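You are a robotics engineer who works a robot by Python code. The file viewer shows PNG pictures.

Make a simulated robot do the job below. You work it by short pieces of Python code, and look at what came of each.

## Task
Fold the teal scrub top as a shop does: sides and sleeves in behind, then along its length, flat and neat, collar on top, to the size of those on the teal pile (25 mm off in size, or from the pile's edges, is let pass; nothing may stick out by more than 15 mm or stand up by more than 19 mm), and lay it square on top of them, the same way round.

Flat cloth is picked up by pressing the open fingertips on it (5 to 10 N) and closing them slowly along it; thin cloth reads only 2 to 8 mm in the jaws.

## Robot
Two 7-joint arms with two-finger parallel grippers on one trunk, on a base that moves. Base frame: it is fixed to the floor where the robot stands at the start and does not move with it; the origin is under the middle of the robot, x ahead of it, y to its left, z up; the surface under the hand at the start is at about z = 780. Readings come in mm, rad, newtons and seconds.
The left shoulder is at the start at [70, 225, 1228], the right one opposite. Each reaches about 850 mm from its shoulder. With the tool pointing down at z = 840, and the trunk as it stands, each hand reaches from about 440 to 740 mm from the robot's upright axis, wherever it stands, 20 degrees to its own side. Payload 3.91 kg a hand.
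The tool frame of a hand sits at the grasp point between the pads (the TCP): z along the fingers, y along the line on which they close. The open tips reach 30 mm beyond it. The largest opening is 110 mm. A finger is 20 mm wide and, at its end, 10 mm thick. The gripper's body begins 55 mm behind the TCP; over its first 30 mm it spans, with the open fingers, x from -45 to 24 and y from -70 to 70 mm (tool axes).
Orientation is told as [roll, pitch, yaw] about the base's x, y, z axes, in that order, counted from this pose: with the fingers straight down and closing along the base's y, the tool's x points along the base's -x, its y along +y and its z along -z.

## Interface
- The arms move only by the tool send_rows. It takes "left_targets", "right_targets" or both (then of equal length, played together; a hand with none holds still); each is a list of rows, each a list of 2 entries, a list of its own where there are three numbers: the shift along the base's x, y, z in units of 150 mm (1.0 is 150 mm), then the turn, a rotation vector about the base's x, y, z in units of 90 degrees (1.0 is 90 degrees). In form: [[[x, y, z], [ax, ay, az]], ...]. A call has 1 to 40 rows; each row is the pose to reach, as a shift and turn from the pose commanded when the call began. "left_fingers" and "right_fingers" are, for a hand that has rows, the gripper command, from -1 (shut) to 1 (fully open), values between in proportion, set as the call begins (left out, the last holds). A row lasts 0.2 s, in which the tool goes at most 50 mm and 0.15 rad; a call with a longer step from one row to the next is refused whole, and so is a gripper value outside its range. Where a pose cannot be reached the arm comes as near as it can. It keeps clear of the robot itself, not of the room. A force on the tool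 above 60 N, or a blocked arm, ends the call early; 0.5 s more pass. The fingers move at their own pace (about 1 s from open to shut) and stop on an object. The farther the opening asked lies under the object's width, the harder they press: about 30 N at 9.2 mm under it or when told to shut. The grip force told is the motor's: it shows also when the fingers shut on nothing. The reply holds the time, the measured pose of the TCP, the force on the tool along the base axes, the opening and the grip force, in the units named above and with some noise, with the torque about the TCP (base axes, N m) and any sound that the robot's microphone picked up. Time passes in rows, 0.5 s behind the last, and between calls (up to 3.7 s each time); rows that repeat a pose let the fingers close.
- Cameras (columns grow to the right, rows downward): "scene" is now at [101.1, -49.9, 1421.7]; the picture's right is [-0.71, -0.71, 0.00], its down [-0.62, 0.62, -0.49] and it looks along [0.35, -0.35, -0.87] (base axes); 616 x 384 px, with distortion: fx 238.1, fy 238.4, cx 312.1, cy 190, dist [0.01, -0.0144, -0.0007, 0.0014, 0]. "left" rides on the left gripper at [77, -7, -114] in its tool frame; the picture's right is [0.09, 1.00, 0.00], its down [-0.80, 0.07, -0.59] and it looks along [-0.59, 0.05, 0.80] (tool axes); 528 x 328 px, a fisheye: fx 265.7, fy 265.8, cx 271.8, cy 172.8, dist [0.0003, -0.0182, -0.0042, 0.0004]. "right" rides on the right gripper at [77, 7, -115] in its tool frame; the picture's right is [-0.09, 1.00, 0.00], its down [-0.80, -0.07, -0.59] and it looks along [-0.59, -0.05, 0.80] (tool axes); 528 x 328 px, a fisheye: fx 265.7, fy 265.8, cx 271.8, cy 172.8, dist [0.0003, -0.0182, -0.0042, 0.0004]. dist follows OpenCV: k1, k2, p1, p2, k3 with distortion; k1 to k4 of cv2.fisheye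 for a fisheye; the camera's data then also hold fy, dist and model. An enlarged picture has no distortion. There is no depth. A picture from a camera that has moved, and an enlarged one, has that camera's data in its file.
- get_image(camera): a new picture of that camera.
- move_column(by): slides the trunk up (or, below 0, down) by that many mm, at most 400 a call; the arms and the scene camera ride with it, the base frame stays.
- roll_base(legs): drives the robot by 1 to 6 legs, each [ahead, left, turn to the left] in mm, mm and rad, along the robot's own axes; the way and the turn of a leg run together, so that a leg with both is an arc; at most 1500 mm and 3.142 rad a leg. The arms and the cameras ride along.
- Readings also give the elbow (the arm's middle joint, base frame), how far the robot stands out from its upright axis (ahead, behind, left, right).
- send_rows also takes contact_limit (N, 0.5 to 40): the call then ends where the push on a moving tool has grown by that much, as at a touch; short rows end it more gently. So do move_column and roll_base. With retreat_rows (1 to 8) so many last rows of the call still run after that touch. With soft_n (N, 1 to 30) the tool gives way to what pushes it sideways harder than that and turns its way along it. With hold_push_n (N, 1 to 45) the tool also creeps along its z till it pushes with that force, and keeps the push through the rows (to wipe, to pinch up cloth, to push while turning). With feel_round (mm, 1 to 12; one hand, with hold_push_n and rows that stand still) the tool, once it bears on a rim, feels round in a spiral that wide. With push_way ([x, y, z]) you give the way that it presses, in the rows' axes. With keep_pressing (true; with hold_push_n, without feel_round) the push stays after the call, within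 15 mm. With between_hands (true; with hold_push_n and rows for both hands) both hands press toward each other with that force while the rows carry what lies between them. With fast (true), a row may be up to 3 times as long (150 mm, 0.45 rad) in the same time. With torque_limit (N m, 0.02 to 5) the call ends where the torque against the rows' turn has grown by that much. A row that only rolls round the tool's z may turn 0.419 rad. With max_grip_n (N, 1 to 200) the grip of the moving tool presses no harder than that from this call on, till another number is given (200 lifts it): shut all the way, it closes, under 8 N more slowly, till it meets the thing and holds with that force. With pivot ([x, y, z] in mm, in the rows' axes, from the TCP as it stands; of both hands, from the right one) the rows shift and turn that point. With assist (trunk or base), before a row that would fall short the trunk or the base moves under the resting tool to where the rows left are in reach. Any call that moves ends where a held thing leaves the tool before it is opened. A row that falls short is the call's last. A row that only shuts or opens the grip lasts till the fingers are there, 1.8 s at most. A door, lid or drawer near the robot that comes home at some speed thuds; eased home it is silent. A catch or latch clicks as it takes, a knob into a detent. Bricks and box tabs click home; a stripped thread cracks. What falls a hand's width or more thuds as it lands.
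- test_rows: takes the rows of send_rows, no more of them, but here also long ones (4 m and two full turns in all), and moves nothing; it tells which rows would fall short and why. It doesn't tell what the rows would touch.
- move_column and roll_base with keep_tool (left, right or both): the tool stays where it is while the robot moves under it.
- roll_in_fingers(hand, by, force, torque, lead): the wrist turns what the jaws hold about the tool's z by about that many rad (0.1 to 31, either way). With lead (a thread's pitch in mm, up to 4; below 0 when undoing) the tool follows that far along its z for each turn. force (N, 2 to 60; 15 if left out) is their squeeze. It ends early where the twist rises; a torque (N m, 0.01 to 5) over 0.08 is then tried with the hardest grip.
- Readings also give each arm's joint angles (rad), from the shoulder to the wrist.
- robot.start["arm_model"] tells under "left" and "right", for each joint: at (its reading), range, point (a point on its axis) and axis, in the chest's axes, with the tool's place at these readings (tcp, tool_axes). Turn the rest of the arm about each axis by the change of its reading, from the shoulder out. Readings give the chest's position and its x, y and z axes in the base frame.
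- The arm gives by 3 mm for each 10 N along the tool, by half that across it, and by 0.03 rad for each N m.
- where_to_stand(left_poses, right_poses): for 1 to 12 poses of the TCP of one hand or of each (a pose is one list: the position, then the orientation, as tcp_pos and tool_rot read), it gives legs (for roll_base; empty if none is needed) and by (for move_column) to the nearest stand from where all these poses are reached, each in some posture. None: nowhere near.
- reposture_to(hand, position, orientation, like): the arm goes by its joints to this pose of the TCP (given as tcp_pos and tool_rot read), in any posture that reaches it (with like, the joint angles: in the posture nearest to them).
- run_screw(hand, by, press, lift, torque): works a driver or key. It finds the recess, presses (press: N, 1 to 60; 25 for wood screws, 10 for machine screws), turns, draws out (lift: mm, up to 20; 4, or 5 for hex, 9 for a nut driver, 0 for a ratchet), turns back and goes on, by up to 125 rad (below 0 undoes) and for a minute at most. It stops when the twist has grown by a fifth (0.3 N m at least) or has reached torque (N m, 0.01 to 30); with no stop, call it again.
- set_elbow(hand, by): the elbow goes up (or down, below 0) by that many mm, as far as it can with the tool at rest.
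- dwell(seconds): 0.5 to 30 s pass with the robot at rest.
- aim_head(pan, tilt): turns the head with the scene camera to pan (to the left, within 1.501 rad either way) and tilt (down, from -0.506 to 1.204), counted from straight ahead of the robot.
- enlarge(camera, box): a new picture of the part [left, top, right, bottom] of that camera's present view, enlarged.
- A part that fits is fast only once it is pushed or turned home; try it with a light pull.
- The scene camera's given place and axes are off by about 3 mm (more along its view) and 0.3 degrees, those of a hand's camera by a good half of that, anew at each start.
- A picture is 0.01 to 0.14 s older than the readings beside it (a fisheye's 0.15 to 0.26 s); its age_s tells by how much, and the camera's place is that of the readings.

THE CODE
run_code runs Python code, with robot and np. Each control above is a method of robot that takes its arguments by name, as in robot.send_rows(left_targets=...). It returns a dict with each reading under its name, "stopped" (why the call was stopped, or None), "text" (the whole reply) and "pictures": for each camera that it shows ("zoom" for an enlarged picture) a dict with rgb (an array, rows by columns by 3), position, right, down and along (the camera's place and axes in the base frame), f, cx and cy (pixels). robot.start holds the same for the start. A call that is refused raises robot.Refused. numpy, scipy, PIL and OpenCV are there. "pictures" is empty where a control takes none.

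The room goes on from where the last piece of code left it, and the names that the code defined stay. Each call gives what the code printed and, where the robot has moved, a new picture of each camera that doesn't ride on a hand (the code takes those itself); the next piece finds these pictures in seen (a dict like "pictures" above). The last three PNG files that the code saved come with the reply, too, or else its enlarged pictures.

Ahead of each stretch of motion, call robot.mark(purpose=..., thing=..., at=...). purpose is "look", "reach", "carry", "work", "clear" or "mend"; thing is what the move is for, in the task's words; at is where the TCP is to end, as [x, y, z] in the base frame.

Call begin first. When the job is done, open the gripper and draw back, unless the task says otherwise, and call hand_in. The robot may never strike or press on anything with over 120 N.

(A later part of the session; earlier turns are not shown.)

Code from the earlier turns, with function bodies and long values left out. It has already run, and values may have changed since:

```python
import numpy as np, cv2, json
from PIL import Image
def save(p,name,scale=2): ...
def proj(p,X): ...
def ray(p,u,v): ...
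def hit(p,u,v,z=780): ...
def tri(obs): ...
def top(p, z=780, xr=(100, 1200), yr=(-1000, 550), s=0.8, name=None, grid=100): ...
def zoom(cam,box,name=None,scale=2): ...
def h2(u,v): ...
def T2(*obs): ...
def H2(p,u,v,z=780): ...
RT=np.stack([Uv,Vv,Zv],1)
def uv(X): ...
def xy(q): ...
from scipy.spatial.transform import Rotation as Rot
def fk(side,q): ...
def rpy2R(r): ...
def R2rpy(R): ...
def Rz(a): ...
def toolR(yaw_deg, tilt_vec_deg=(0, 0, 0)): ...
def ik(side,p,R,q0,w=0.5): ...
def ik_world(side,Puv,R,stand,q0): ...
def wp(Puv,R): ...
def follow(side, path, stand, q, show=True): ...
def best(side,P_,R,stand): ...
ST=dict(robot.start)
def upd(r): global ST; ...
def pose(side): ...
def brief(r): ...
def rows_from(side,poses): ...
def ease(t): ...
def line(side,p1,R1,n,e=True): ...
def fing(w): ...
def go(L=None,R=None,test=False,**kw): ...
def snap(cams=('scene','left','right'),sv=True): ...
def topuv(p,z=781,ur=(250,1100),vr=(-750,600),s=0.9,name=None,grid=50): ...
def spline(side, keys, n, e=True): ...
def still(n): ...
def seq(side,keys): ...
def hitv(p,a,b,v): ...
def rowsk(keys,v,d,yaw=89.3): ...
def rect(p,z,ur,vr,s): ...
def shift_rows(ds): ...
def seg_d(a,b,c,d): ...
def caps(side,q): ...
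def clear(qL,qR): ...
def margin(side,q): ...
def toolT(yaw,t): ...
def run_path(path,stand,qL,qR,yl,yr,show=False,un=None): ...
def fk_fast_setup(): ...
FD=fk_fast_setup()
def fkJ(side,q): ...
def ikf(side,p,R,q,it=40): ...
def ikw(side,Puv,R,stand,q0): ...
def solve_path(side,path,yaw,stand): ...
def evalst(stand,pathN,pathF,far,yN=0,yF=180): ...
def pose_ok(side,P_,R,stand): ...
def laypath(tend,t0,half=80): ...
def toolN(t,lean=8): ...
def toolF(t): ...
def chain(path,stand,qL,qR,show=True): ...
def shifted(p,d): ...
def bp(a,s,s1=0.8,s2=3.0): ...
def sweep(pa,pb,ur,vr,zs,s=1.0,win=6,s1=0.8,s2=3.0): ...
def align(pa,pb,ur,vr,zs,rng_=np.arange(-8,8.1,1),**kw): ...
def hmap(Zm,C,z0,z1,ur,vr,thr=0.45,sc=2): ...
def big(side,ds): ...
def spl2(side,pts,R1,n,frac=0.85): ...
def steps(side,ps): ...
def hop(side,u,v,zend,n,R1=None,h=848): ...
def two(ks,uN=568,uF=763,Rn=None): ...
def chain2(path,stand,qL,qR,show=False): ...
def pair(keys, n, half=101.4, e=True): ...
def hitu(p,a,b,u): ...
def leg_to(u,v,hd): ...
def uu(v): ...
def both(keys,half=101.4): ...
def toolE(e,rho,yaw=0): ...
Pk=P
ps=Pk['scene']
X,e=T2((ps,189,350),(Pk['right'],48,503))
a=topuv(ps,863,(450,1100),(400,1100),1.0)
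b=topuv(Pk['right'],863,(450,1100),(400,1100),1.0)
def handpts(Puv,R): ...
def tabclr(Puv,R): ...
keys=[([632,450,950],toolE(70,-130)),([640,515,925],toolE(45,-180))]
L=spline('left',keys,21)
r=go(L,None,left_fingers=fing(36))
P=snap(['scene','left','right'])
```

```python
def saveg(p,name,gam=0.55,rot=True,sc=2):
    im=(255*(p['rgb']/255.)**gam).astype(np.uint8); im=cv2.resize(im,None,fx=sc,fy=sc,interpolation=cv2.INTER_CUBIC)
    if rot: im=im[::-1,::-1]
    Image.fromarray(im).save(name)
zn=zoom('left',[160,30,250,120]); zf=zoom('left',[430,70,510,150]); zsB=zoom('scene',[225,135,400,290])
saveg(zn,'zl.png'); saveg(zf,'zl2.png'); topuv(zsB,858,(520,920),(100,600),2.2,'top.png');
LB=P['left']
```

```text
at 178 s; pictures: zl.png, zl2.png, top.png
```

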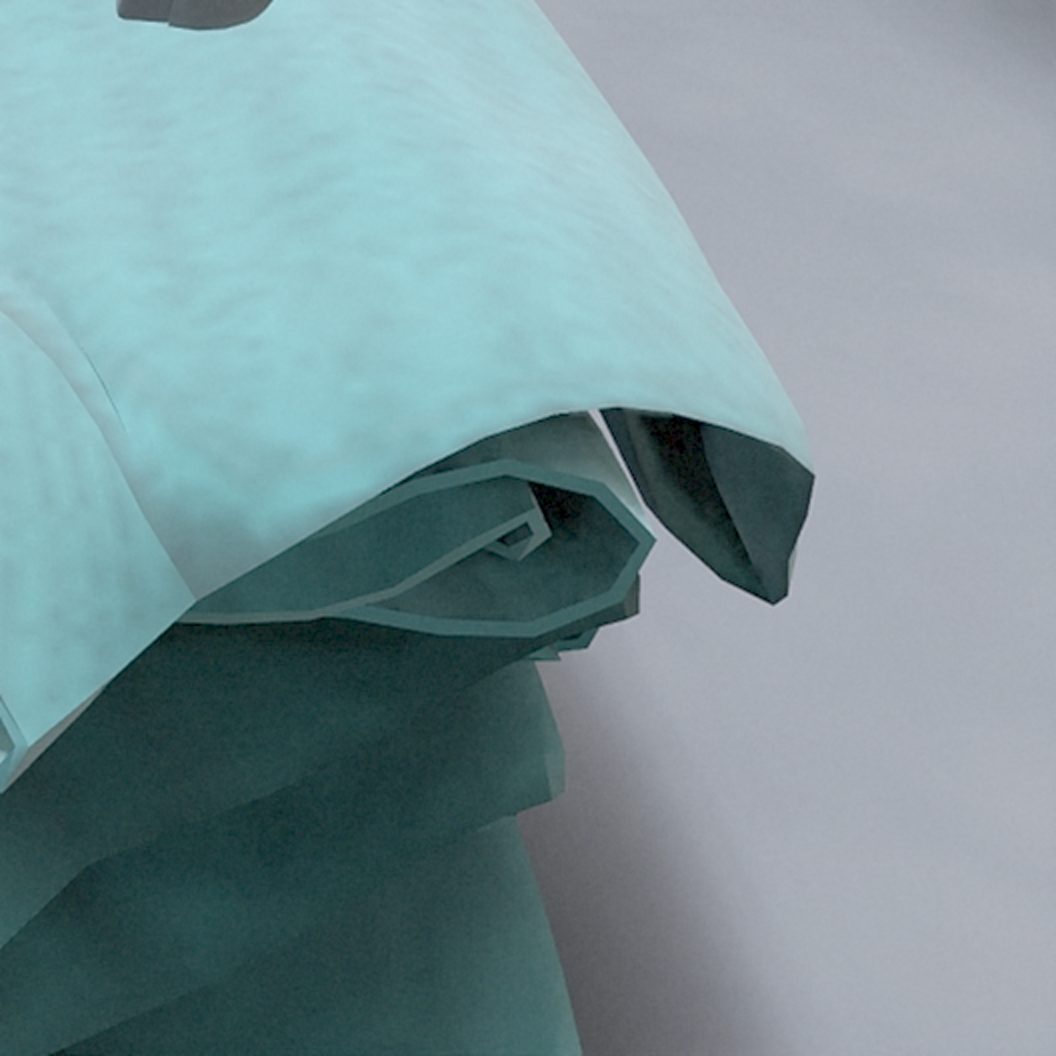

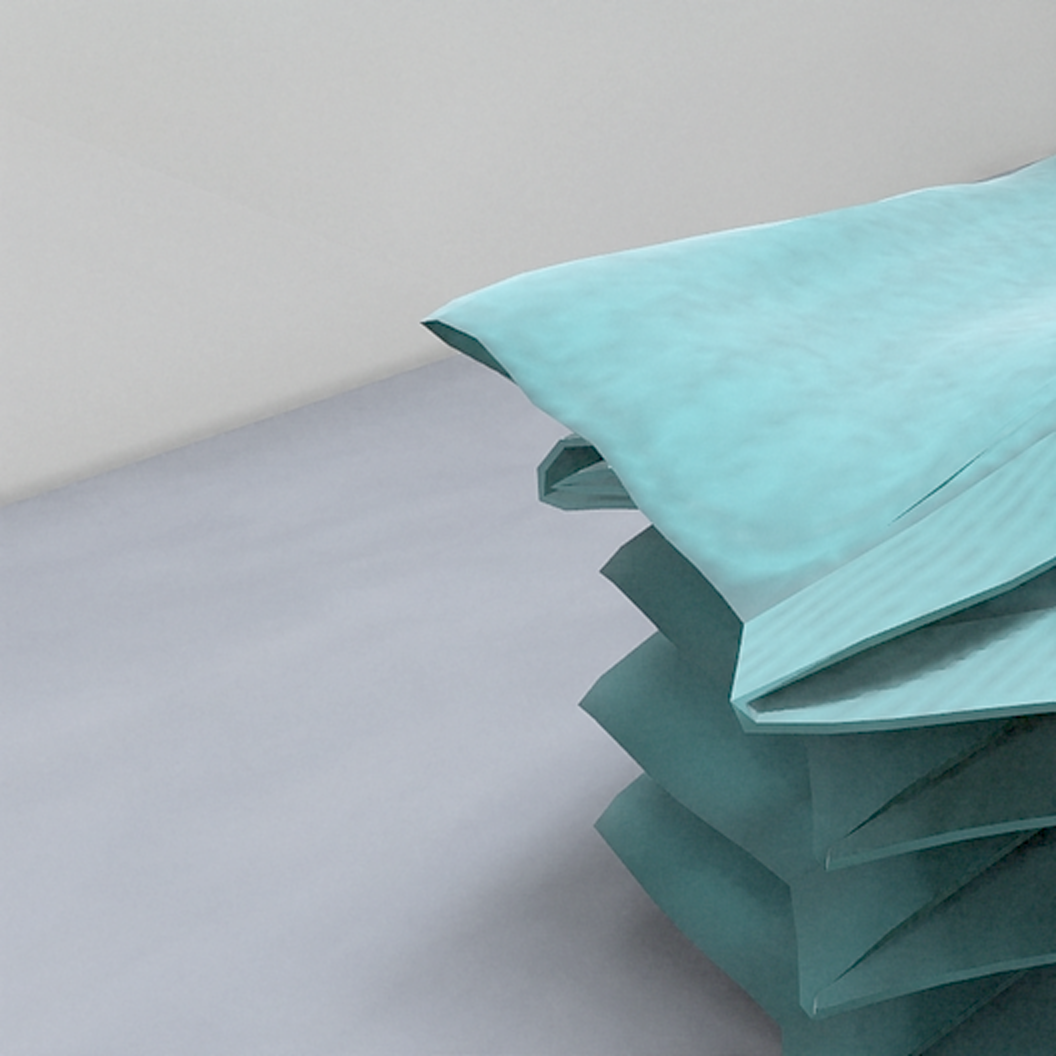

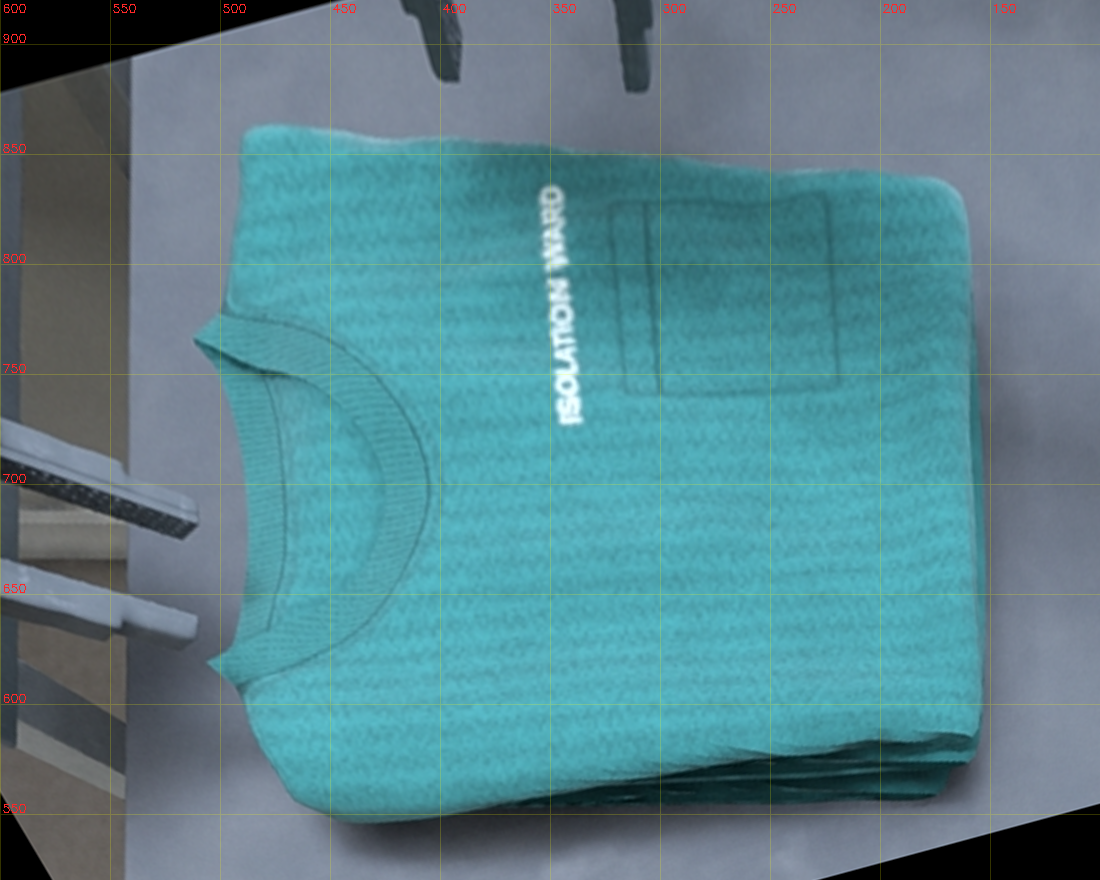

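```python
def rr(a,b): return (1055-a,1055-b)
save(zsB,'zs.png')
for nm,(a,b) in dict(top=(815,475),bot=(778,603),apex=(600,408),hemout=(655,540),hemtop=(510,462),hembot=(520,635),pile1=(638,600),pile2=(563,780),flapin=(650,510),seam=(195,597)).items():
    print(nm,[tuple(hitv(zn,*rr(a,b),v).round()[[0,2]].astype(int)) for v in (490,475,460,445,430,400,370)])
for nm,(a,b) in dict(corner=(422,322),low=(515,380),hemout=(540,485),hemtop=(575,436),pile1=(602,570),pile2=(580,705),tip=(733,702)).items():
    print('far',nm,[tuple(hitv(zf,*rr(a,b),v).round()[[0,2]].astype(int)) for v in (510,490,475,460,445,430)])
zs4=zoom('scene',[230,205,300,270],'zs2.png'); zr4=zoom('right',[100,80,190,190],'zr.png')
```

```text
top [(np.int64(566), np.int64(862)), (np.int64(560), np.int64(854)), (np.int64(554), np.int64(846)), (np.int64(547), np.int64(837)), (np.int64(541), np.int64(829)), (np.int64(529), np.int64(813)), (np.int64(516), np.int64(796))]
bot [(np.int64(567), np.int64(852)), (np.int64(561), np.int64(843)), (np.int64(555), np.int64(834)), (np.int64(549), np.int64(825)), (np.int64(543), np.int64(815)), (np.int64(531), np.int64(797)), (np.int64(519), np.int64(779))]
apex [(np.int64(582), np.int64(866)), (np.int64(577), np.int64(858)), (np.int64(572), np.int64(850)), (np.int64(567), np.int64(842)), (np.int64(562), np.int64(834)), (np.int64(553), np.int64(818)), (np.int64(543), np.int64(803))]
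hemout [(np.int64(577), np.int64(856)), (np.int64(571), np.int64(847)), (np.int64(566), np.int64(838)), (np.int64(561), np.int64(830)), (np.int64(556), np.int64(821)), (np.int64(545), np.int64(803)), (np.int64(535), np.int64(786))]
hemtop [(np.int64(587), np.int64(861)), (np.int64(583), np.int64(853)), (np.int64(579), np.int64(844)), (np.int64(575), np.int64(836)), (np.int64(570), np.int64(828)), (np.int64(562), np.int64(811)), (np.int64(553), np.int64(794))]
hembot [(np.int64(585), np.int64(848)), (np.int64(581), np.int64(838)), (np.int64(576), np.int64(828)), (np.int64(572), np.int64(819)), (np.int64(567), np.int64(809)), (np.int64(559), np.int64(790)), (np.int64(550), np.int64(771))]
pile1 [(np.int64(577), np.int64(851)), (np.int64(572), np.int64(842)), (np.int64(567), np.int64(833)), (np.int64(562), np.int64(824)), (np.int64(556), np.int64(814)), (np.int64(546), np.int64(796)), (np.int64(536), np.int64(777))]
pile2 [(np.int64(581), np.int64(836)), (np.int64(576), np.int64(826)), (np.int64(571), np.int64(815)), (np.int64(566), np.int64(805)), (np.int64(562), np.int64(794)), (np.int64(552), np.int64(773)), (np.int64(542), np.int64(752))]
flapin [(np.int64(577), np.int64(858)), (np.int64(572), np.int64(850)), (np.int64(567), np.int64(841)), (np.int64(562), np.int64(833)), (np.int64(556), np.int64(824)), (np.int64(546), np.int64(807)), (np.int64(536), np.int64(790))]
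seam [(np.int64(609), np.int64(848)), (np.int64(606), np.int64(839)), (np.int64(604), np.int64(829)), (np.int64(602), np.int64(820)), (np.int64(600), np.int64(810)), (np.int64(595), np.int64(791)), (np.int64(591), np.int64(772))]
far corner [(np.int64(816), np.int64(881)), (np.int64(842), np.int64(871)), (np.int64(862), np.int64(864)), (np.int64(881), np.int64(856)), (np.int64(901), np.int64(849)), (np.int64(920), np.int64(842))]
far low [(np.int64(806), np.int64(875)), (np.int64(830), np.int64(864)), (np.int64(849), np.int64(856)), (np.int64(867), np.int64(848)), (np.int64(885), np.int64(840)), (np.int64(904), np.int64(832))]
far hemout [(np.int64(804), np.int64(863)), (np.int64(828), np.int64(850)), (np.int64(847), np.int64(841)), (np.int64(865), np.int64(832)), (np.int64(883), np.int64(822)), (np.int64(901), np.int64(813))]
far hemtop [(np.int64(800), np.int64(869)), (np.int64(823), np.int64(857)), (np.int64(841), np.int64(849)), (np.int64(858), np.int64(840)), (np.int64(876), np.int64(832)), (np.int64(894), np.int64(823))]
far pile1 [(np.int64(798), np.int64(853)), (np.int64(821), np.int64(839)), (np.int64(838), np.int64(829)), (np.int64(856), np.int64(818)), (np.int64(873), np.int64(808)), (np.int64(891), np.int64(798))]
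far pile2 [(np.int64(802), np.int64(836)), (np.int64(826), np.int64(819)), (np.int64(844), np.int64(807)), (np.int64(862), np.int64(795)), (np.int64(880), np.int64(783)), (np.int64(897), np.int64(771))]
far tip [(np.int64(783), np.int64(838)), (np.int64(804), np.int64(822)), (np.int64(820), np.int64(810)), (np.int64(836), np.int64(798)), (np.int64(852), np.int64(786)), (np.int64(868), np.int64(774))]
at 178 s; pictures: zs.png, zs2.png, zr.png
```

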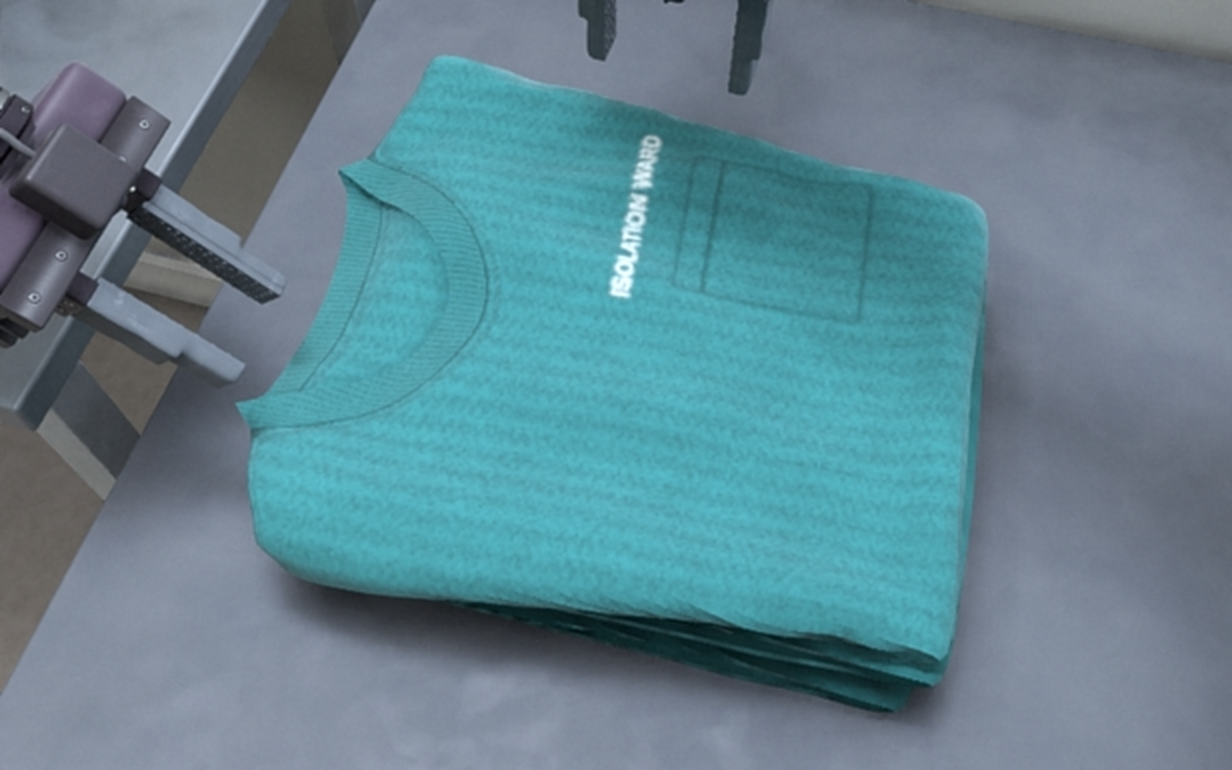

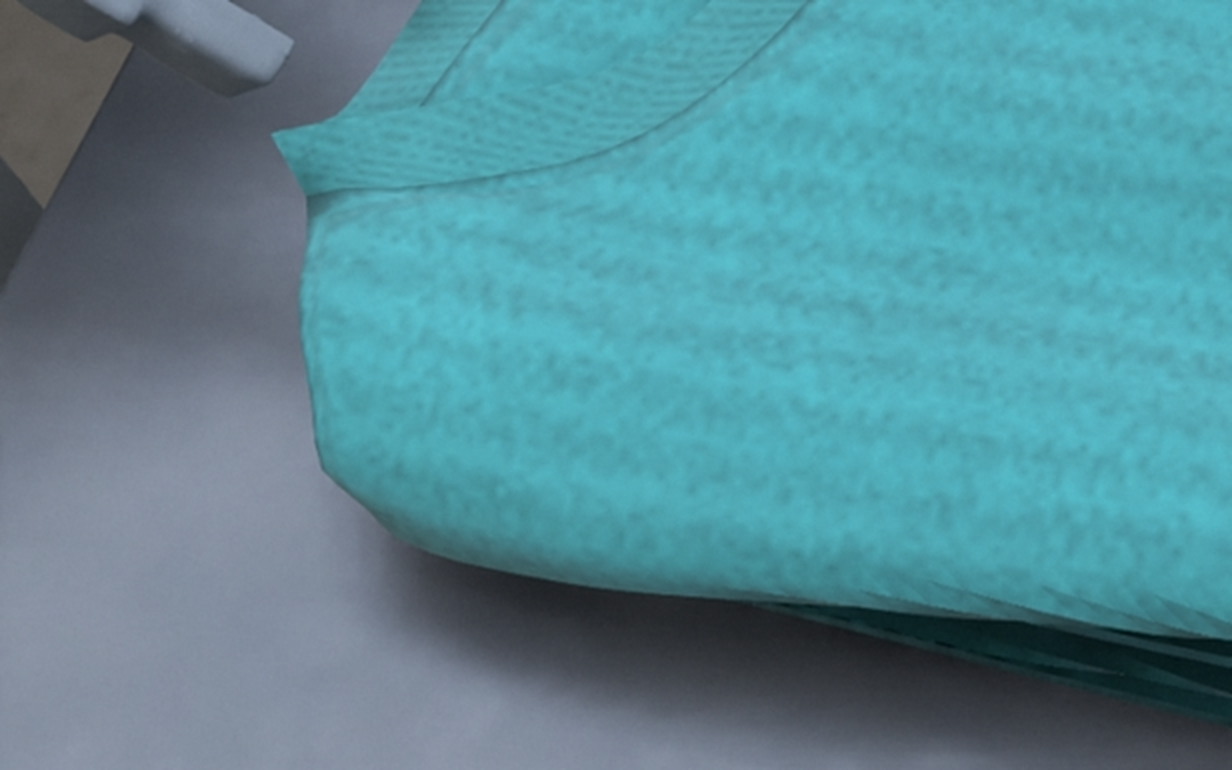

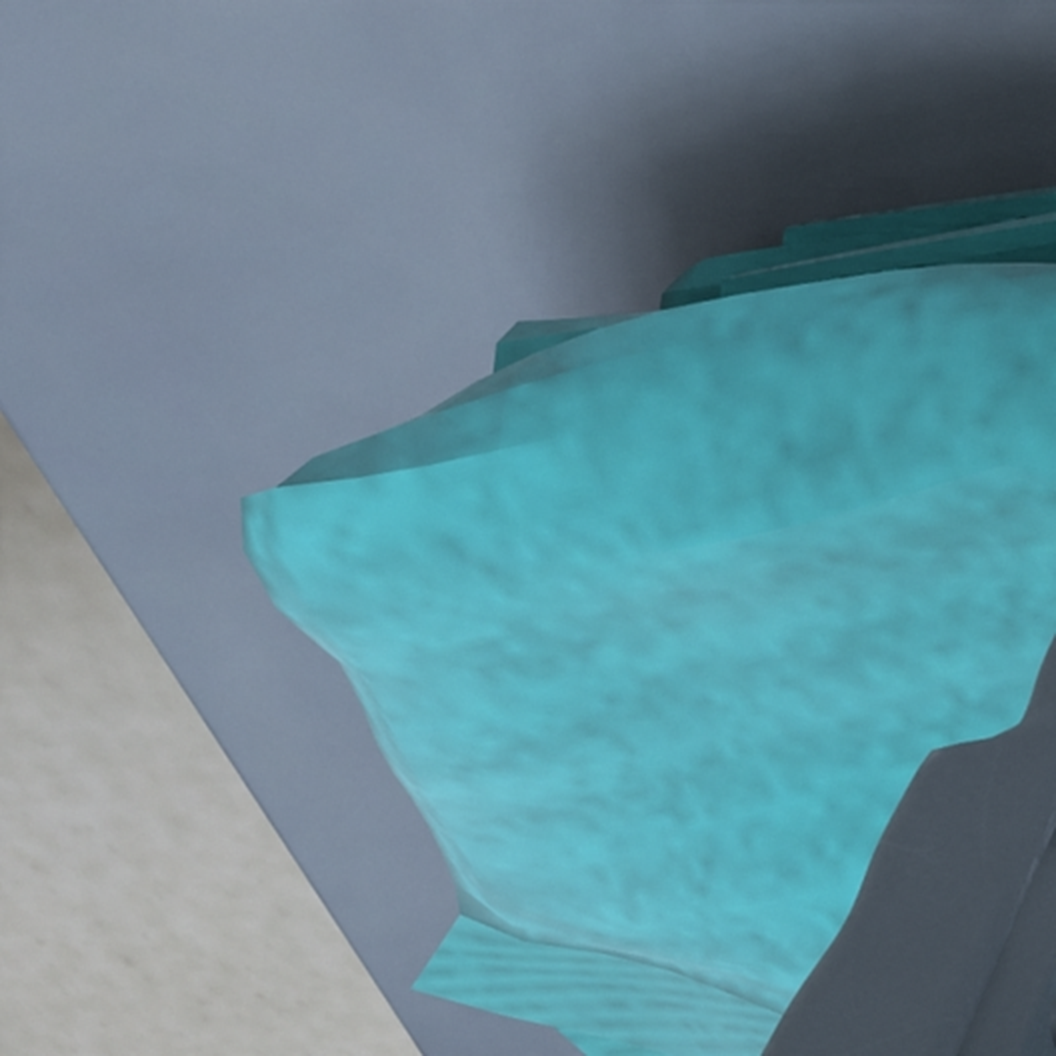

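```python
def T(nm,*obs):
    X,e=T2(*obs); print(nm,uv(X).round(1),e); return uv(X)
T('near top corner',(zn,*rr(815,475)),(zs4,322,468))
T('near bottom?',(zn,*rr(778,603)),(zs4,385,525))
T('near seam',(zn,*rr(195,597)),(zs4,307,195))
T('near tip',(LB,506,86),(zs4,273,133))
T('far corner',(zf,*rr(422,322)),(zr4,243,497))
T('far corner',(zf,*rr(422,322)),(zr4,243,497),(zsB,436,58))
T('far hem',(zf,*rr(540,470)),(zr4,497,345))
T('far tip',(zf,*rr(733,702)),(zr4,413,988),(zsB,340,170))
T('far seam',(zf,*rr(745,622)),(zr4,461,914),(zsB,372,158))
T('pile far corner',(zf,*rr(602,570)),(zr4,662,300))
T('text D',(Pk['right'],532,236),(zsB,654,134))
T('text I',(LB,678,286),(zsB,620,297))
T('fold far corner',(Pk['right'],915,175),(zsB,982,203))
T('fold near corner',(Pk['left'],940,298),(zsB,947,655))
```

```text
near top corner [557.6 468.7 850.5] [0.2 0.2]
near bottom? [554.8 458.6 832.9] [0.1 0.1]
near seam [609.9 495.4 851.7] [0.3 0.3]
near tip [622.8 510.6 846.5] [0.5 0.5]
far corner [850.8 486.6 869.4] [2.7 2.7]
far corner [851.  485.4 868.8] [1.7 3.7 2.1]
far hem [853.2 472.6 841.3] [2.6 2.6]
far tip [774.8 520.  846.1] [1.7 4.3 3. ]
far seam [786.6 506.2 846.7] [2.  4.9 3.9]
pile far corner [850.8 465.2 821.8] [0.6 0.6]
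text D [832.8 349.7 862.5] [1.3 1.3]
text I [728.8 340.1 857. ] [1.1 1.1]
fold far corner [843.2 163.9 848.7] [0.8 0.8]
fold near corner [589.9 154.4 849.1] [1.2 1.2]
at 178 s; pictures: none, as the robot has not moved
```

```python
def toolC(e,phi,rho,yaw=0):
    return RT@Rz(np.radians(yaw))@Rot.from_rotvec([0,-np.radians(phi),0]).as_matrix()@RT.T@toolE(e,rho)
print(np.round(RT.T@toolC(34,80,0),2))
zc=zoom('scene',[135,130,255,225],'zs.png')
qL0=np.array(ST['left_joint angles'])
rng=np.random.default_rng(0); lo,hi=FD['left'][7].T
for nm,rho,yw in (('top',0,(0,0,0,0,0)),('below',-180,(12,12,14,20,26))):
  for e in (22,34):
    Lp=[([560,520,875],toolC(e,0,rho,yw[0])),([561,480,852],toolC(e,0,rho,yw[1])),([560,478,880],toolC(e,30,rho,yw[2])),([585,476,882],toolC(e,60,rho,yw[3])),([600,474,875],toolC(e,82,rho,yw[4]))]
    for stand in [(302,228,15,1184),(302,228,15,1300),(220,200,15,1184),(300,130,15,1184),(200,120,25,1184)]:
        best=[]
        for k in range(10):
            q=qL0 if k==0 else rng.uniform(lo,hi); es=[]; qs=[]
            q,_=ikw('left',*Lp[0],stand,q); 
            for P_,R_ in Lp: q,er=ikw('left',P_,R_,stand,q); es.append(round(er)); qs.append(q)
            best.append((max(es),round(float(np.abs(np.diff(qs,axis=0)).max()),2),k,qs[0],qs[-1]))
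        b=sorted(best,key=lambda x:(x[0],x[1]))[0]
        print(nm,e,stand,'here',best[0][:2],'best',b[:3],b[3],b[4])
    print('   clr',[tabclr(*k) for k in Lp])
```

```text
[[-0.82 -0.17  0.55]
 [-0.56  0.   -0.83]
 [ 0.14 -0.98 -0.1 ]]
top 22 (302, 228, 15, 1184) here (55, 0.93) best (55, 0.93, 0) [ 1.55  1.37 -2.15  1.88 -0.67  0.98 -2.8 ] [ 1.18  0.94 -2.5   1.47  1.33  1.   -2.93]
top 22 (302, 228, 15, 1300) here (28, 0.73) best (0, 0.43, 4) [ 0.32  0.96 -0.75  1.38 -1.4   0.66  2.87] [ 0.08  0.94 -0.75  1.47 -0.73  0.95  1.82]
top 22 (220, 200, 15, 1184) here (22, 0.79) best (22, 0.79, 0) [ 1.63  1.12 -2.26  1.6  -0.46  1.14 -2.62] [ 1.32  0.89 -2.5   1.39  1.17  0.91 -2.93]
top 22 (300, 130, 15, 1184) here (36, 0.81) best (4, 0.62, 4) [ 1.06  1.29 -1.49  1.45 -1.4   1.08  2.88] [ 0.21  1.39 -0.92  1.69 -0.19  1.17  2.38]
top 22 (200, 120, 25, 1184) here (0, 0.48) best (0, 0.35, 2) [ 1.59  0.74 -2.44  1.15  0.22  1.46 -2.11] [ 1.21  0.78 -2.16  1.13  0.93  1.15 -2.92]
   clr [(9, 854), (7, 831), (31, 843), (19, 820), (12, 805)]
top 34 (302, 228, 15, 1184) here (78, 1.15) best (59, 0.59, 3) [ 0.33  1.2  -0.62  1.71 -1.4   0.72  2.93] [-0.49  0.75  0.11  1.97 -0.93  0.58  1.99]
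top 34 (302, 228, 15, 1300) here (50, 0.91) best (11, 0.48, 1) [ 0.18  0.96 -0.54  1.52 -1.4   0.41  2.93] [-0.26  0.82 -0.35  1.59 -0.73  0.75  1.8 ]
top 34 (220, 200, 15, 1184) here (44, 0.84) best (44, 0.84, 0) [ 1.73  1.14 -2.24  1.7  -0.67  0.93 -2.68] [ 1.28  0.91 -2.5   1.42  1.21  0.76 -2.93]
top 34 (300, 130, 15, 1184) here (55, 1.18) best (25, 1.21, 1) [ 0.99  1.34 -1.33  1.54 -1.4   0.88  2.93] [-0.52  1.12  0.04  1.79 -0.61  0.93  2.15]
top 34 (200, 120, 25, 1184) here (11, 0.48) best (2, 0.55, 8) [ 1.77  0.72 -2.5   1.29 -0.27  1.27 -2.49] [ 1.4   0.79 -2.5   1.3   1.06  0.78 -2.93]
   clr [(14, 868), (22, 845), (48, 854), (38, 826), (23, 807)]
below 22 (302, 228, 15, 1184) here (0, 0.45) best (0, 0.45, 0) [ 1.35  1.53 -1.99  1.98 -0.5   0.86  0.5 ] [ 1.06  1.38 -2.26  2.09  0.71  0.48 -0.56]
below 22 (302, 228, 15, 1300) here (0, 0.44) best (0, 0.41, 1) [ 0.7   1.27 -1.54  1.66 -0.47  0.86  0.31] [ 0.31  1.12 -1.57  1.68  0.67  0.63 -0.61]
below 22 (220, 200, 15, 1184) here (0, 0.41) best (0, 0.41, 0) [ 1.34  1.31 -1.89  1.72 -0.49  0.96  0.6 ] [ 0.99  1.27 -1.99  1.89  0.62  0.47 -0.38]
below 22 (300, 130, 15, 1184) here (0, 0.53) best (0, 0.51, 4) [ 0.87  1.49 -1.38  1.67 -0.88  1.08  0.2 ] [ 0.59  1.52 -1.68  1.91  0.66  0.72 -0.38]
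below 22 (200, 120, 25, 1184) here (0, 0.41) best (0, 0.4, 6) [ 1.43  0.91 -1.96  1.25 -0.66  1.22  0.45] [ 0.95  1.09 -1.71  1.6   0.38  0.69 -0.3 ]
   clr [(12, 818), (8, 795), (6, 815), (16, 821), (0, 805)]
below 34 (302, 228, 15, 1184) here (0, 0.6) best (0, 0.52, 8) [ 0.69  1.55 -1.19  2.08 -0.7   0.64  0.51] [ 0.34  1.4  -1.59  2.18  0.74  0.3  -0.69]
below 34 (302, 228, 15, 1300) here (0, 0.58) best (0, 0.52, 7) [ 0.51  1.3  -1.23  1.78 -0.67  0.58  0.28] [ 0.06  1.09 -1.36  1.76  0.71  0.47 -0.71]
below 34 (220, 200, 15, 1184) here (0, 0.54) best (0, 0.49, 5) [ 0.32  1.03 -0.36  1.69 -1.4   0.44  0.26] [-0.47  0.83 -0.14  2.03 -0.22  0.31 -0.9 ]
below 34 (300, 130, 15, 1184) here (0, 0.69) best (0, 0.49, 2) [-1.04  1.61  0.58  1.8  -0.88  0.87  0.28] [-0.89  0.88  0.25  2.05 -0.24  0.58 -0.87]
below 34 (200, 120, 25, 1184) here (0, 0.51) best (0, 0.41, 4) [ 1.8   0.85 -2.5   1.43 -0.14  1.08  0.86] [ 1.38  0.99 -2.4   1.69  0.83  0.3  -0.13]
   clr [(24, 845), (22, 822), (22, 838), (33, 827), (27, 807)]
at 178 s; pictures: zs.png
```

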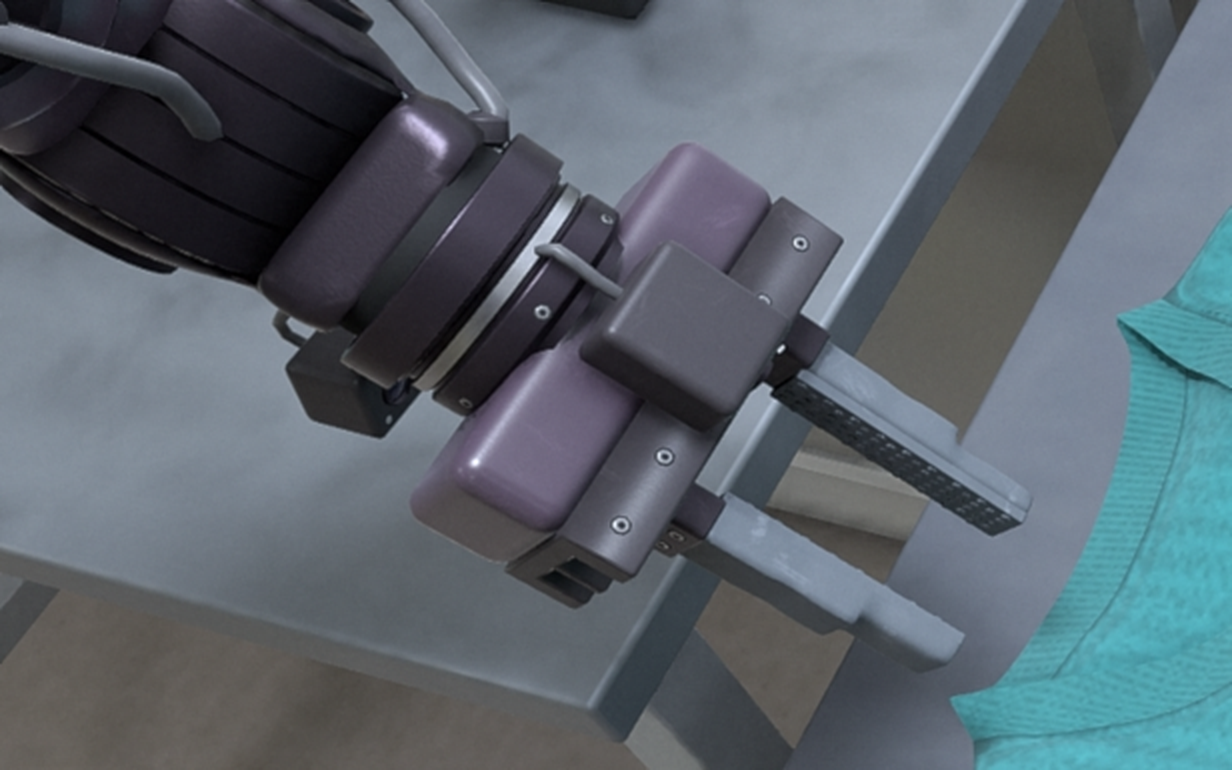

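```python
def tcpG(G,R,d=24): return np.array(G,float)-d*(RT.T@R)[:,2]
Rg=toolC(34,0,-180,12)
k1=(np.array([570,522,918.]),toolC(42,0,-180,10)); k2=(tcpG([548,500,856],Rg),Rg)
L=spline('left',[k1,k2],10); L.append(L[-1]); print(steps('left',L),[tabclr(uv(p_),R_) for p_,R_ in L])
r=go(L,None,test=True)
if 'every row' in r['text'] and min(tabclr(uv(p_),R_)[0] for p_,R_ in L)>=18:
    robot.mark(purpose="reach",thing="near shoulder fold of the teal scrub top",at=list(map(float,xy(k2[0]))))
    r=go(L,None,left_fingers=fing(22))
    P=snap(['scene','left'],sv=False)
    zn=zoom('left',[205,105,345,265]); saveg(zn,'zl.png'); saveg(P['left'],'left.png',0.7); zs=zoom('scene',[170,170,310,290],'zs.png')
```

```text
[17.29  0.05] [(56, 920), (54, 918), (52, 916), (49, 913), (45, 909), (41, 899), (35, 880), (35, 860), (23, 845), (19, 840), (19, 840)]
every row is in reach
t 180.7 stopped None
  left uvz [543.5 519.8 869.7] rpy [  0.5 -56.  -78.3] F [ 0.2 -1.4 -3.1] w 22.4 gf 0.0 q [ 1.44  1.6  -1.98  2.11 -0.69  0.64  0.47] el [ 234.  752. 1175.]
  right uvz [844.6 344.6 944.4] rpy [ -0.1  -0.1 176.8] F [0.5 1.  0. ] w 66.3 gf 0.2 q [ 1.8   0.13 -1.88  1.18 -1.4   0.32 -0.21] el [ 711.   85. 1247.]
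  chest [ 300.9  228.  1184. ] base [338.0, 154.6, 0.045] out [660.0, 260.0, 590.0, 320.0]
at 181 s; pictures: scene, zl.png, left.png, zs.png
```

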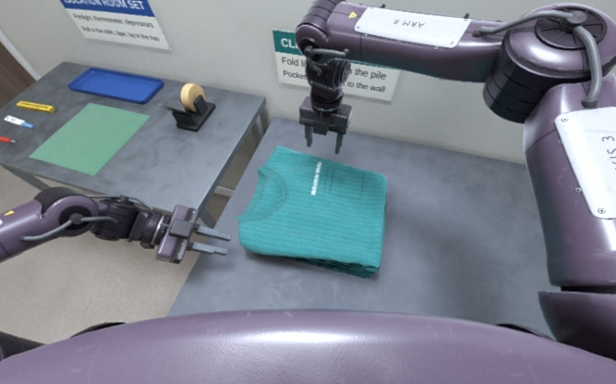

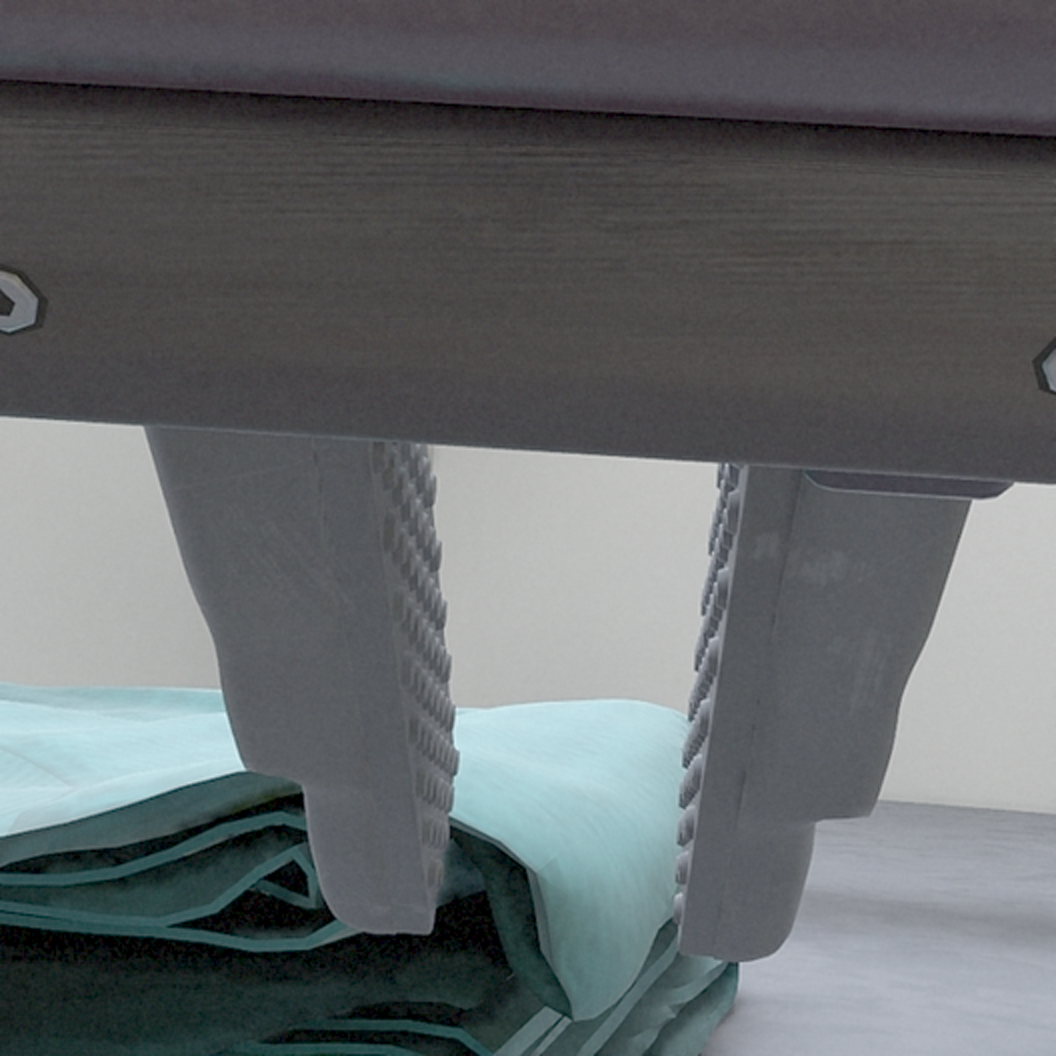

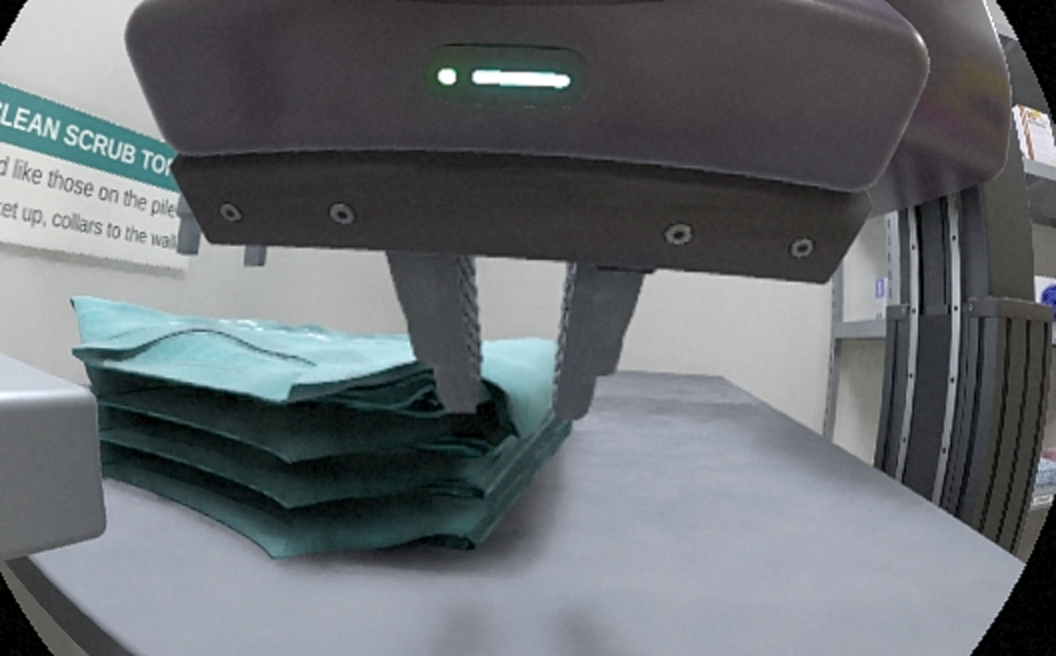

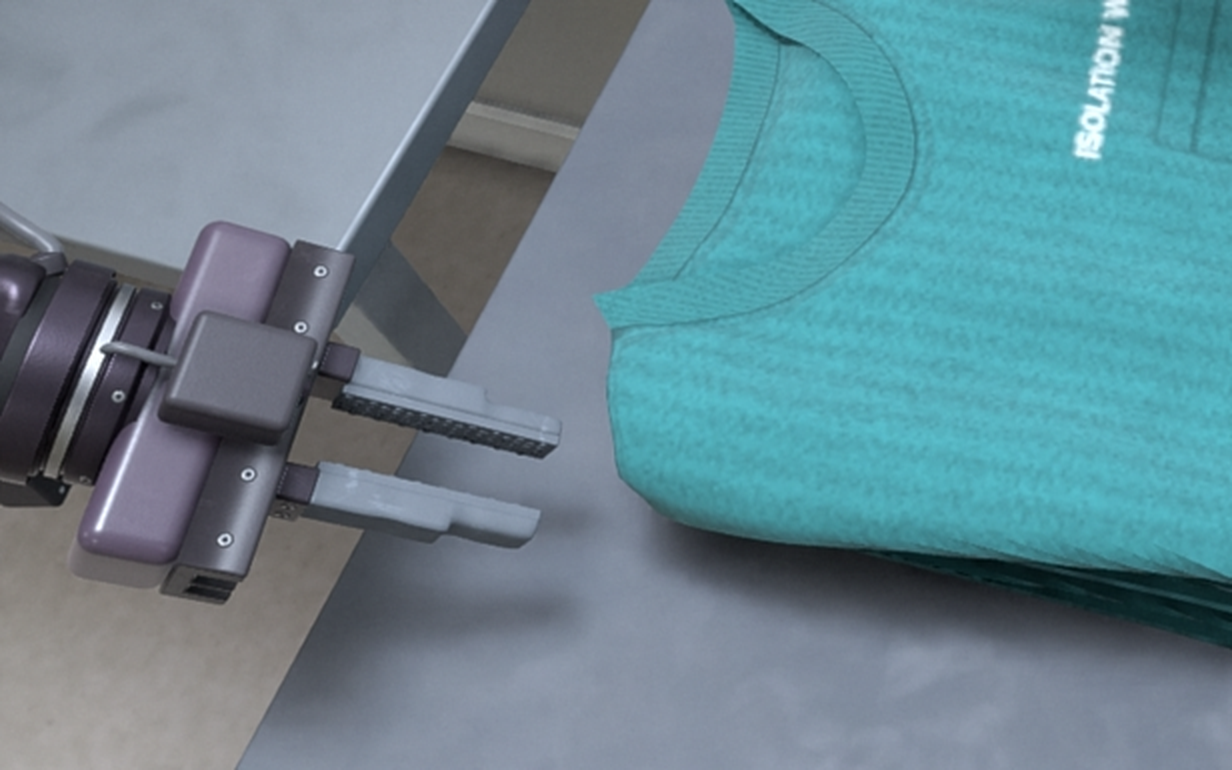

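```python
zn2=zoom('left',[255,105,345,175])
def gridv(p,v,us,zs_,name,extra=(),gam=0.5):
    im=(255*(p['rgb']/255.)**gam).astype(np.uint8); im=np.ascontiguousarray(cv2.resize(im,None,fx=2,fy=2,interpolation=cv2.INTER_CUBIC)[::-1,::-1]); H,W=im.shape[:2]
    def px(X):
        q,ok=proj(p,xy(X)[None]); return (int(W-1-(q[0,0]*2+.5)),int(H-1-(q[0,1]*2+.5)))
    for u in us:
        for z in zs_: cv2.circle(im,px([u,v,z]),2,(255,255,0),-1)
        cv2.putText(im,str(u),px([u,v,zs_[-1]+2]),0,0.5,(255,0,0),1)
    for z in zs_: cv2.putText(im,str(z),px([us[0]-2,v,z]),0,0.5,(255,0,0),1)
    for X in extra: cv2.circle(im,px(X),6,(255,0,255),2)
    Image.fromarray(im).save(name)
p_,R_=pose('left'); M=RT.T@R_; c=uv(p_)
tips=[c+M@np.array([x,y,30.]) for x in (-10,10) for y in (-21.2,-11.2,11.2,21.2)]
print(np.round(tips,1))
gridv(zn2,465,list(range(530,611,10)),list(range(820,881,10)),'zl.png',extra=tips+[[557.6,468.7,850.5],[554.8,458.6,832.9]])
for nm,(a,b) in dict(e1=(572,1018),e2=(520,975),e3=(490,895),e4=(480,850)).items():
    print(nm,[tuple(int(x) for x in hitv(zn,*rr(a,b),v).round()[[0,2]]) for v in (460,450,440,430,420,400)])
```

```text
[[529.2 485.5 861.1]
 [539.  487.6 861.1]
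 [560.9 492.3 861.3]
 [570.6 494.4 861.3]
 [526.9 496.5 844.5]
 [536.7 498.6 844.6]
 [558.6 503.3 844.7]
 [568.4 505.4 844.7]]
e1 [(553, 830), (556, 828), (558, 826), (561, 824), (563, 822), (568, 817)]
e2 [(560, 834), (563, 832), (566, 831), (568, 829), (571, 827), (577, 823)]
e3 [(565, 843), (568, 842), (571, 841), (574, 839), (577, 838), (582, 835)]
e4 [(566, 849), (569, 848), (572, 847), (576, 845), (579, 844), (585, 842)]
at 181 s; pictures: zl.png
```

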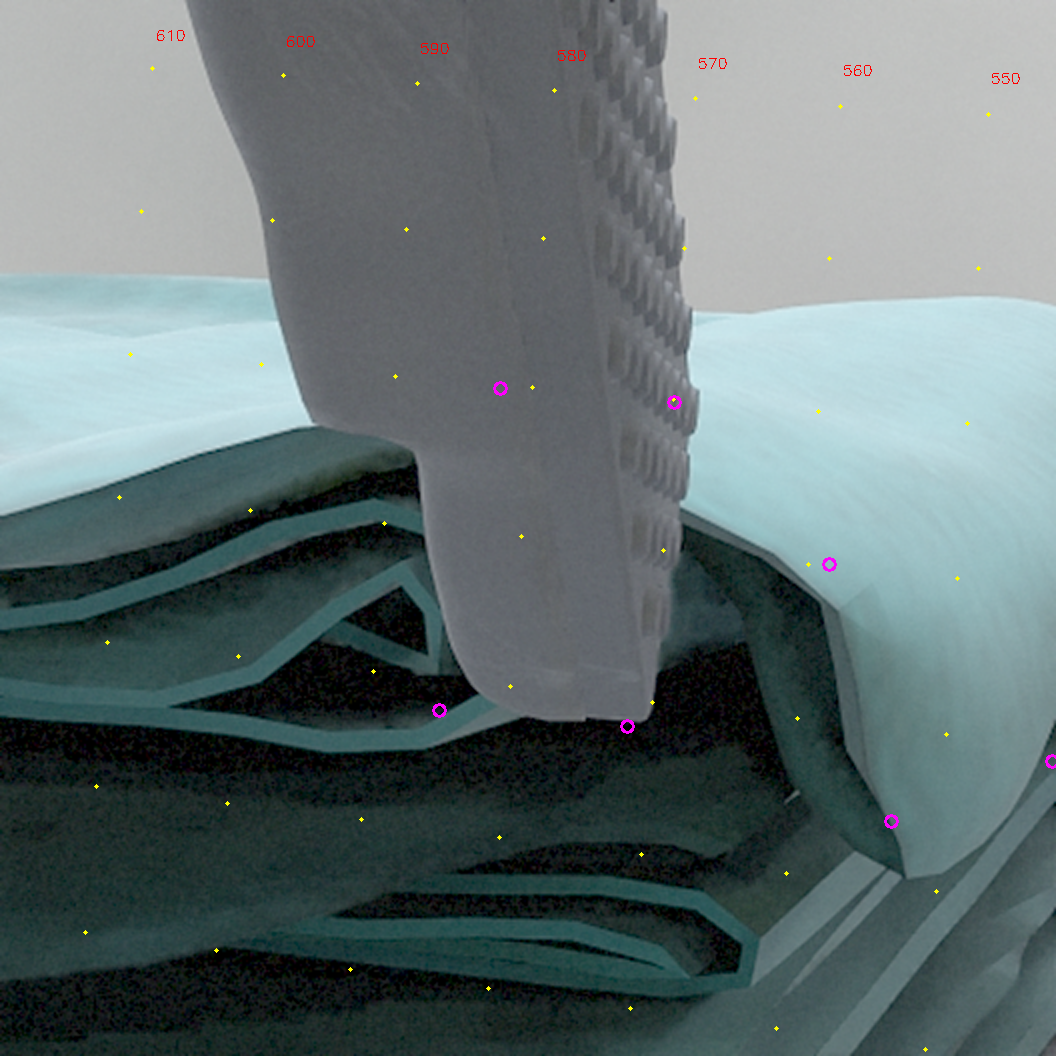

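```python
def toolD(e,phi,yaw=0,pitch=0,rho=-180):
    return RT@Rot.from_rotvec([np.radians(pitch),0,0]).as_matrix()@RT.T@toolC(e,phi,rho,yaw)
def handpts(Puv,R):
    M=RT.T@R; Puv=np.array(Puv,float)
    box=lambda xs,ys,zs:[(x,y,z) for x in xs for y in ys for z in zs]
    pts=box((-25,24),(-68,-34,0,34,68),(-55,-102))+box((-45,),(-22,22),(-55,-95))+box((58,85,112),(-30,-7,16),(-103,-128,-152))+[(45*np.cos(a),45*np.sin(a),z) for a in np.arange(12)*np.pi/6 for z in (-110,-135,-160)]+[(62*np.cos(a),62*np.sin(a),z) for a in np.arange(12)*np.pi/6 for z in (-190,-230)]
    return Puv+np.array(pts,float)@M.T
Rg=toolD(31,0,6)
Gs=[[549,492,850],[550,484,843],[550.5,477,840],[550.5,470,839],[550.5,463,839],[550.5,457,839.5]]
Rn=pose('left')[1]
from scipy.spatial.transform import Slerp
sl=Slerp([0,1],Rot.from_matrix(np.array([Rn,Rg])))
Rs=[sl(0.5).as_matrix()]+[Rg]*5
L=[(xy(tcpG(G,R_)),R_) for G,R_ in zip(Gs,Rs)]
print(steps('left',L),[tabclr(uv(p_),R_) for p_,R_ in L])
fin=[([556,458,868],toolD(31,25,6,6)),([578,459,882],toolD(31,55,6,12)),([606,460,876],toolD(31,80,6,14))]
print([tabclr(tcpG(G,R_),R_) for G,R_ in fin])
r=go(L+[(xy(tcpG(G,R_)),R_) for G,R_ in fin],None,test=True)
```

```text
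[10.85  0.06] [(21, 824), (23, 812), (20, 809), (20, 808), (22, 808), (26, 809)]
[(24, 845), (24, 854), (19, 833)]
every row is in reach
at 181 s; pictures: scene
```

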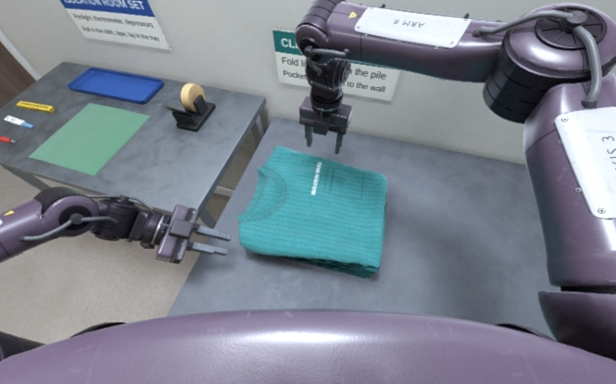

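```python
robot.mark(purpose="reach",thing="near shoulder fold of the teal scrub top",at=list(map(float,L[-1][0])))
r=go(L,None,contact_limit=7)
p_,R_=pose('left'); print('G',(uv(p_)+24*(RT.T@R_)[:,2]).round(1))
zn=zoom('left',[215,95,335,205]); saveg(zn,'zl.png'); zs=zoom('scene',[200,200,290,275],'zs.png')
```

```text
t 183.0 stopped None
  left uvz [548.8 477.9 852.2] rpy [ -0.3 -59.2 -83.7] F [-0.4  2.3 -4. ] w 22.4 gf 0.0 q [ 1.37  1.44 -1.99  2.08 -0.6   0.64  0.47] el [ 279.  759. 1165.]
  right uvz [844.6 344.6 944.5] rpy [ -0.1  -0.1 176.8] F [0.7 1.2 0.9] w 66.3 gf 0.1 q [ 1.8   0.13 -1.88  1.18 -1.4   0.32 -0.21] el [ 711.   85. 1247.]
  chest [ 300.9  228.  1184. ] base [338.0, 154.7, 0.045] out [660.0, 260.0, 590.0, 320.0]
G [550.9 457.4 839.9]
at 183 s; pictures: scene, zl.png, zs.png
```

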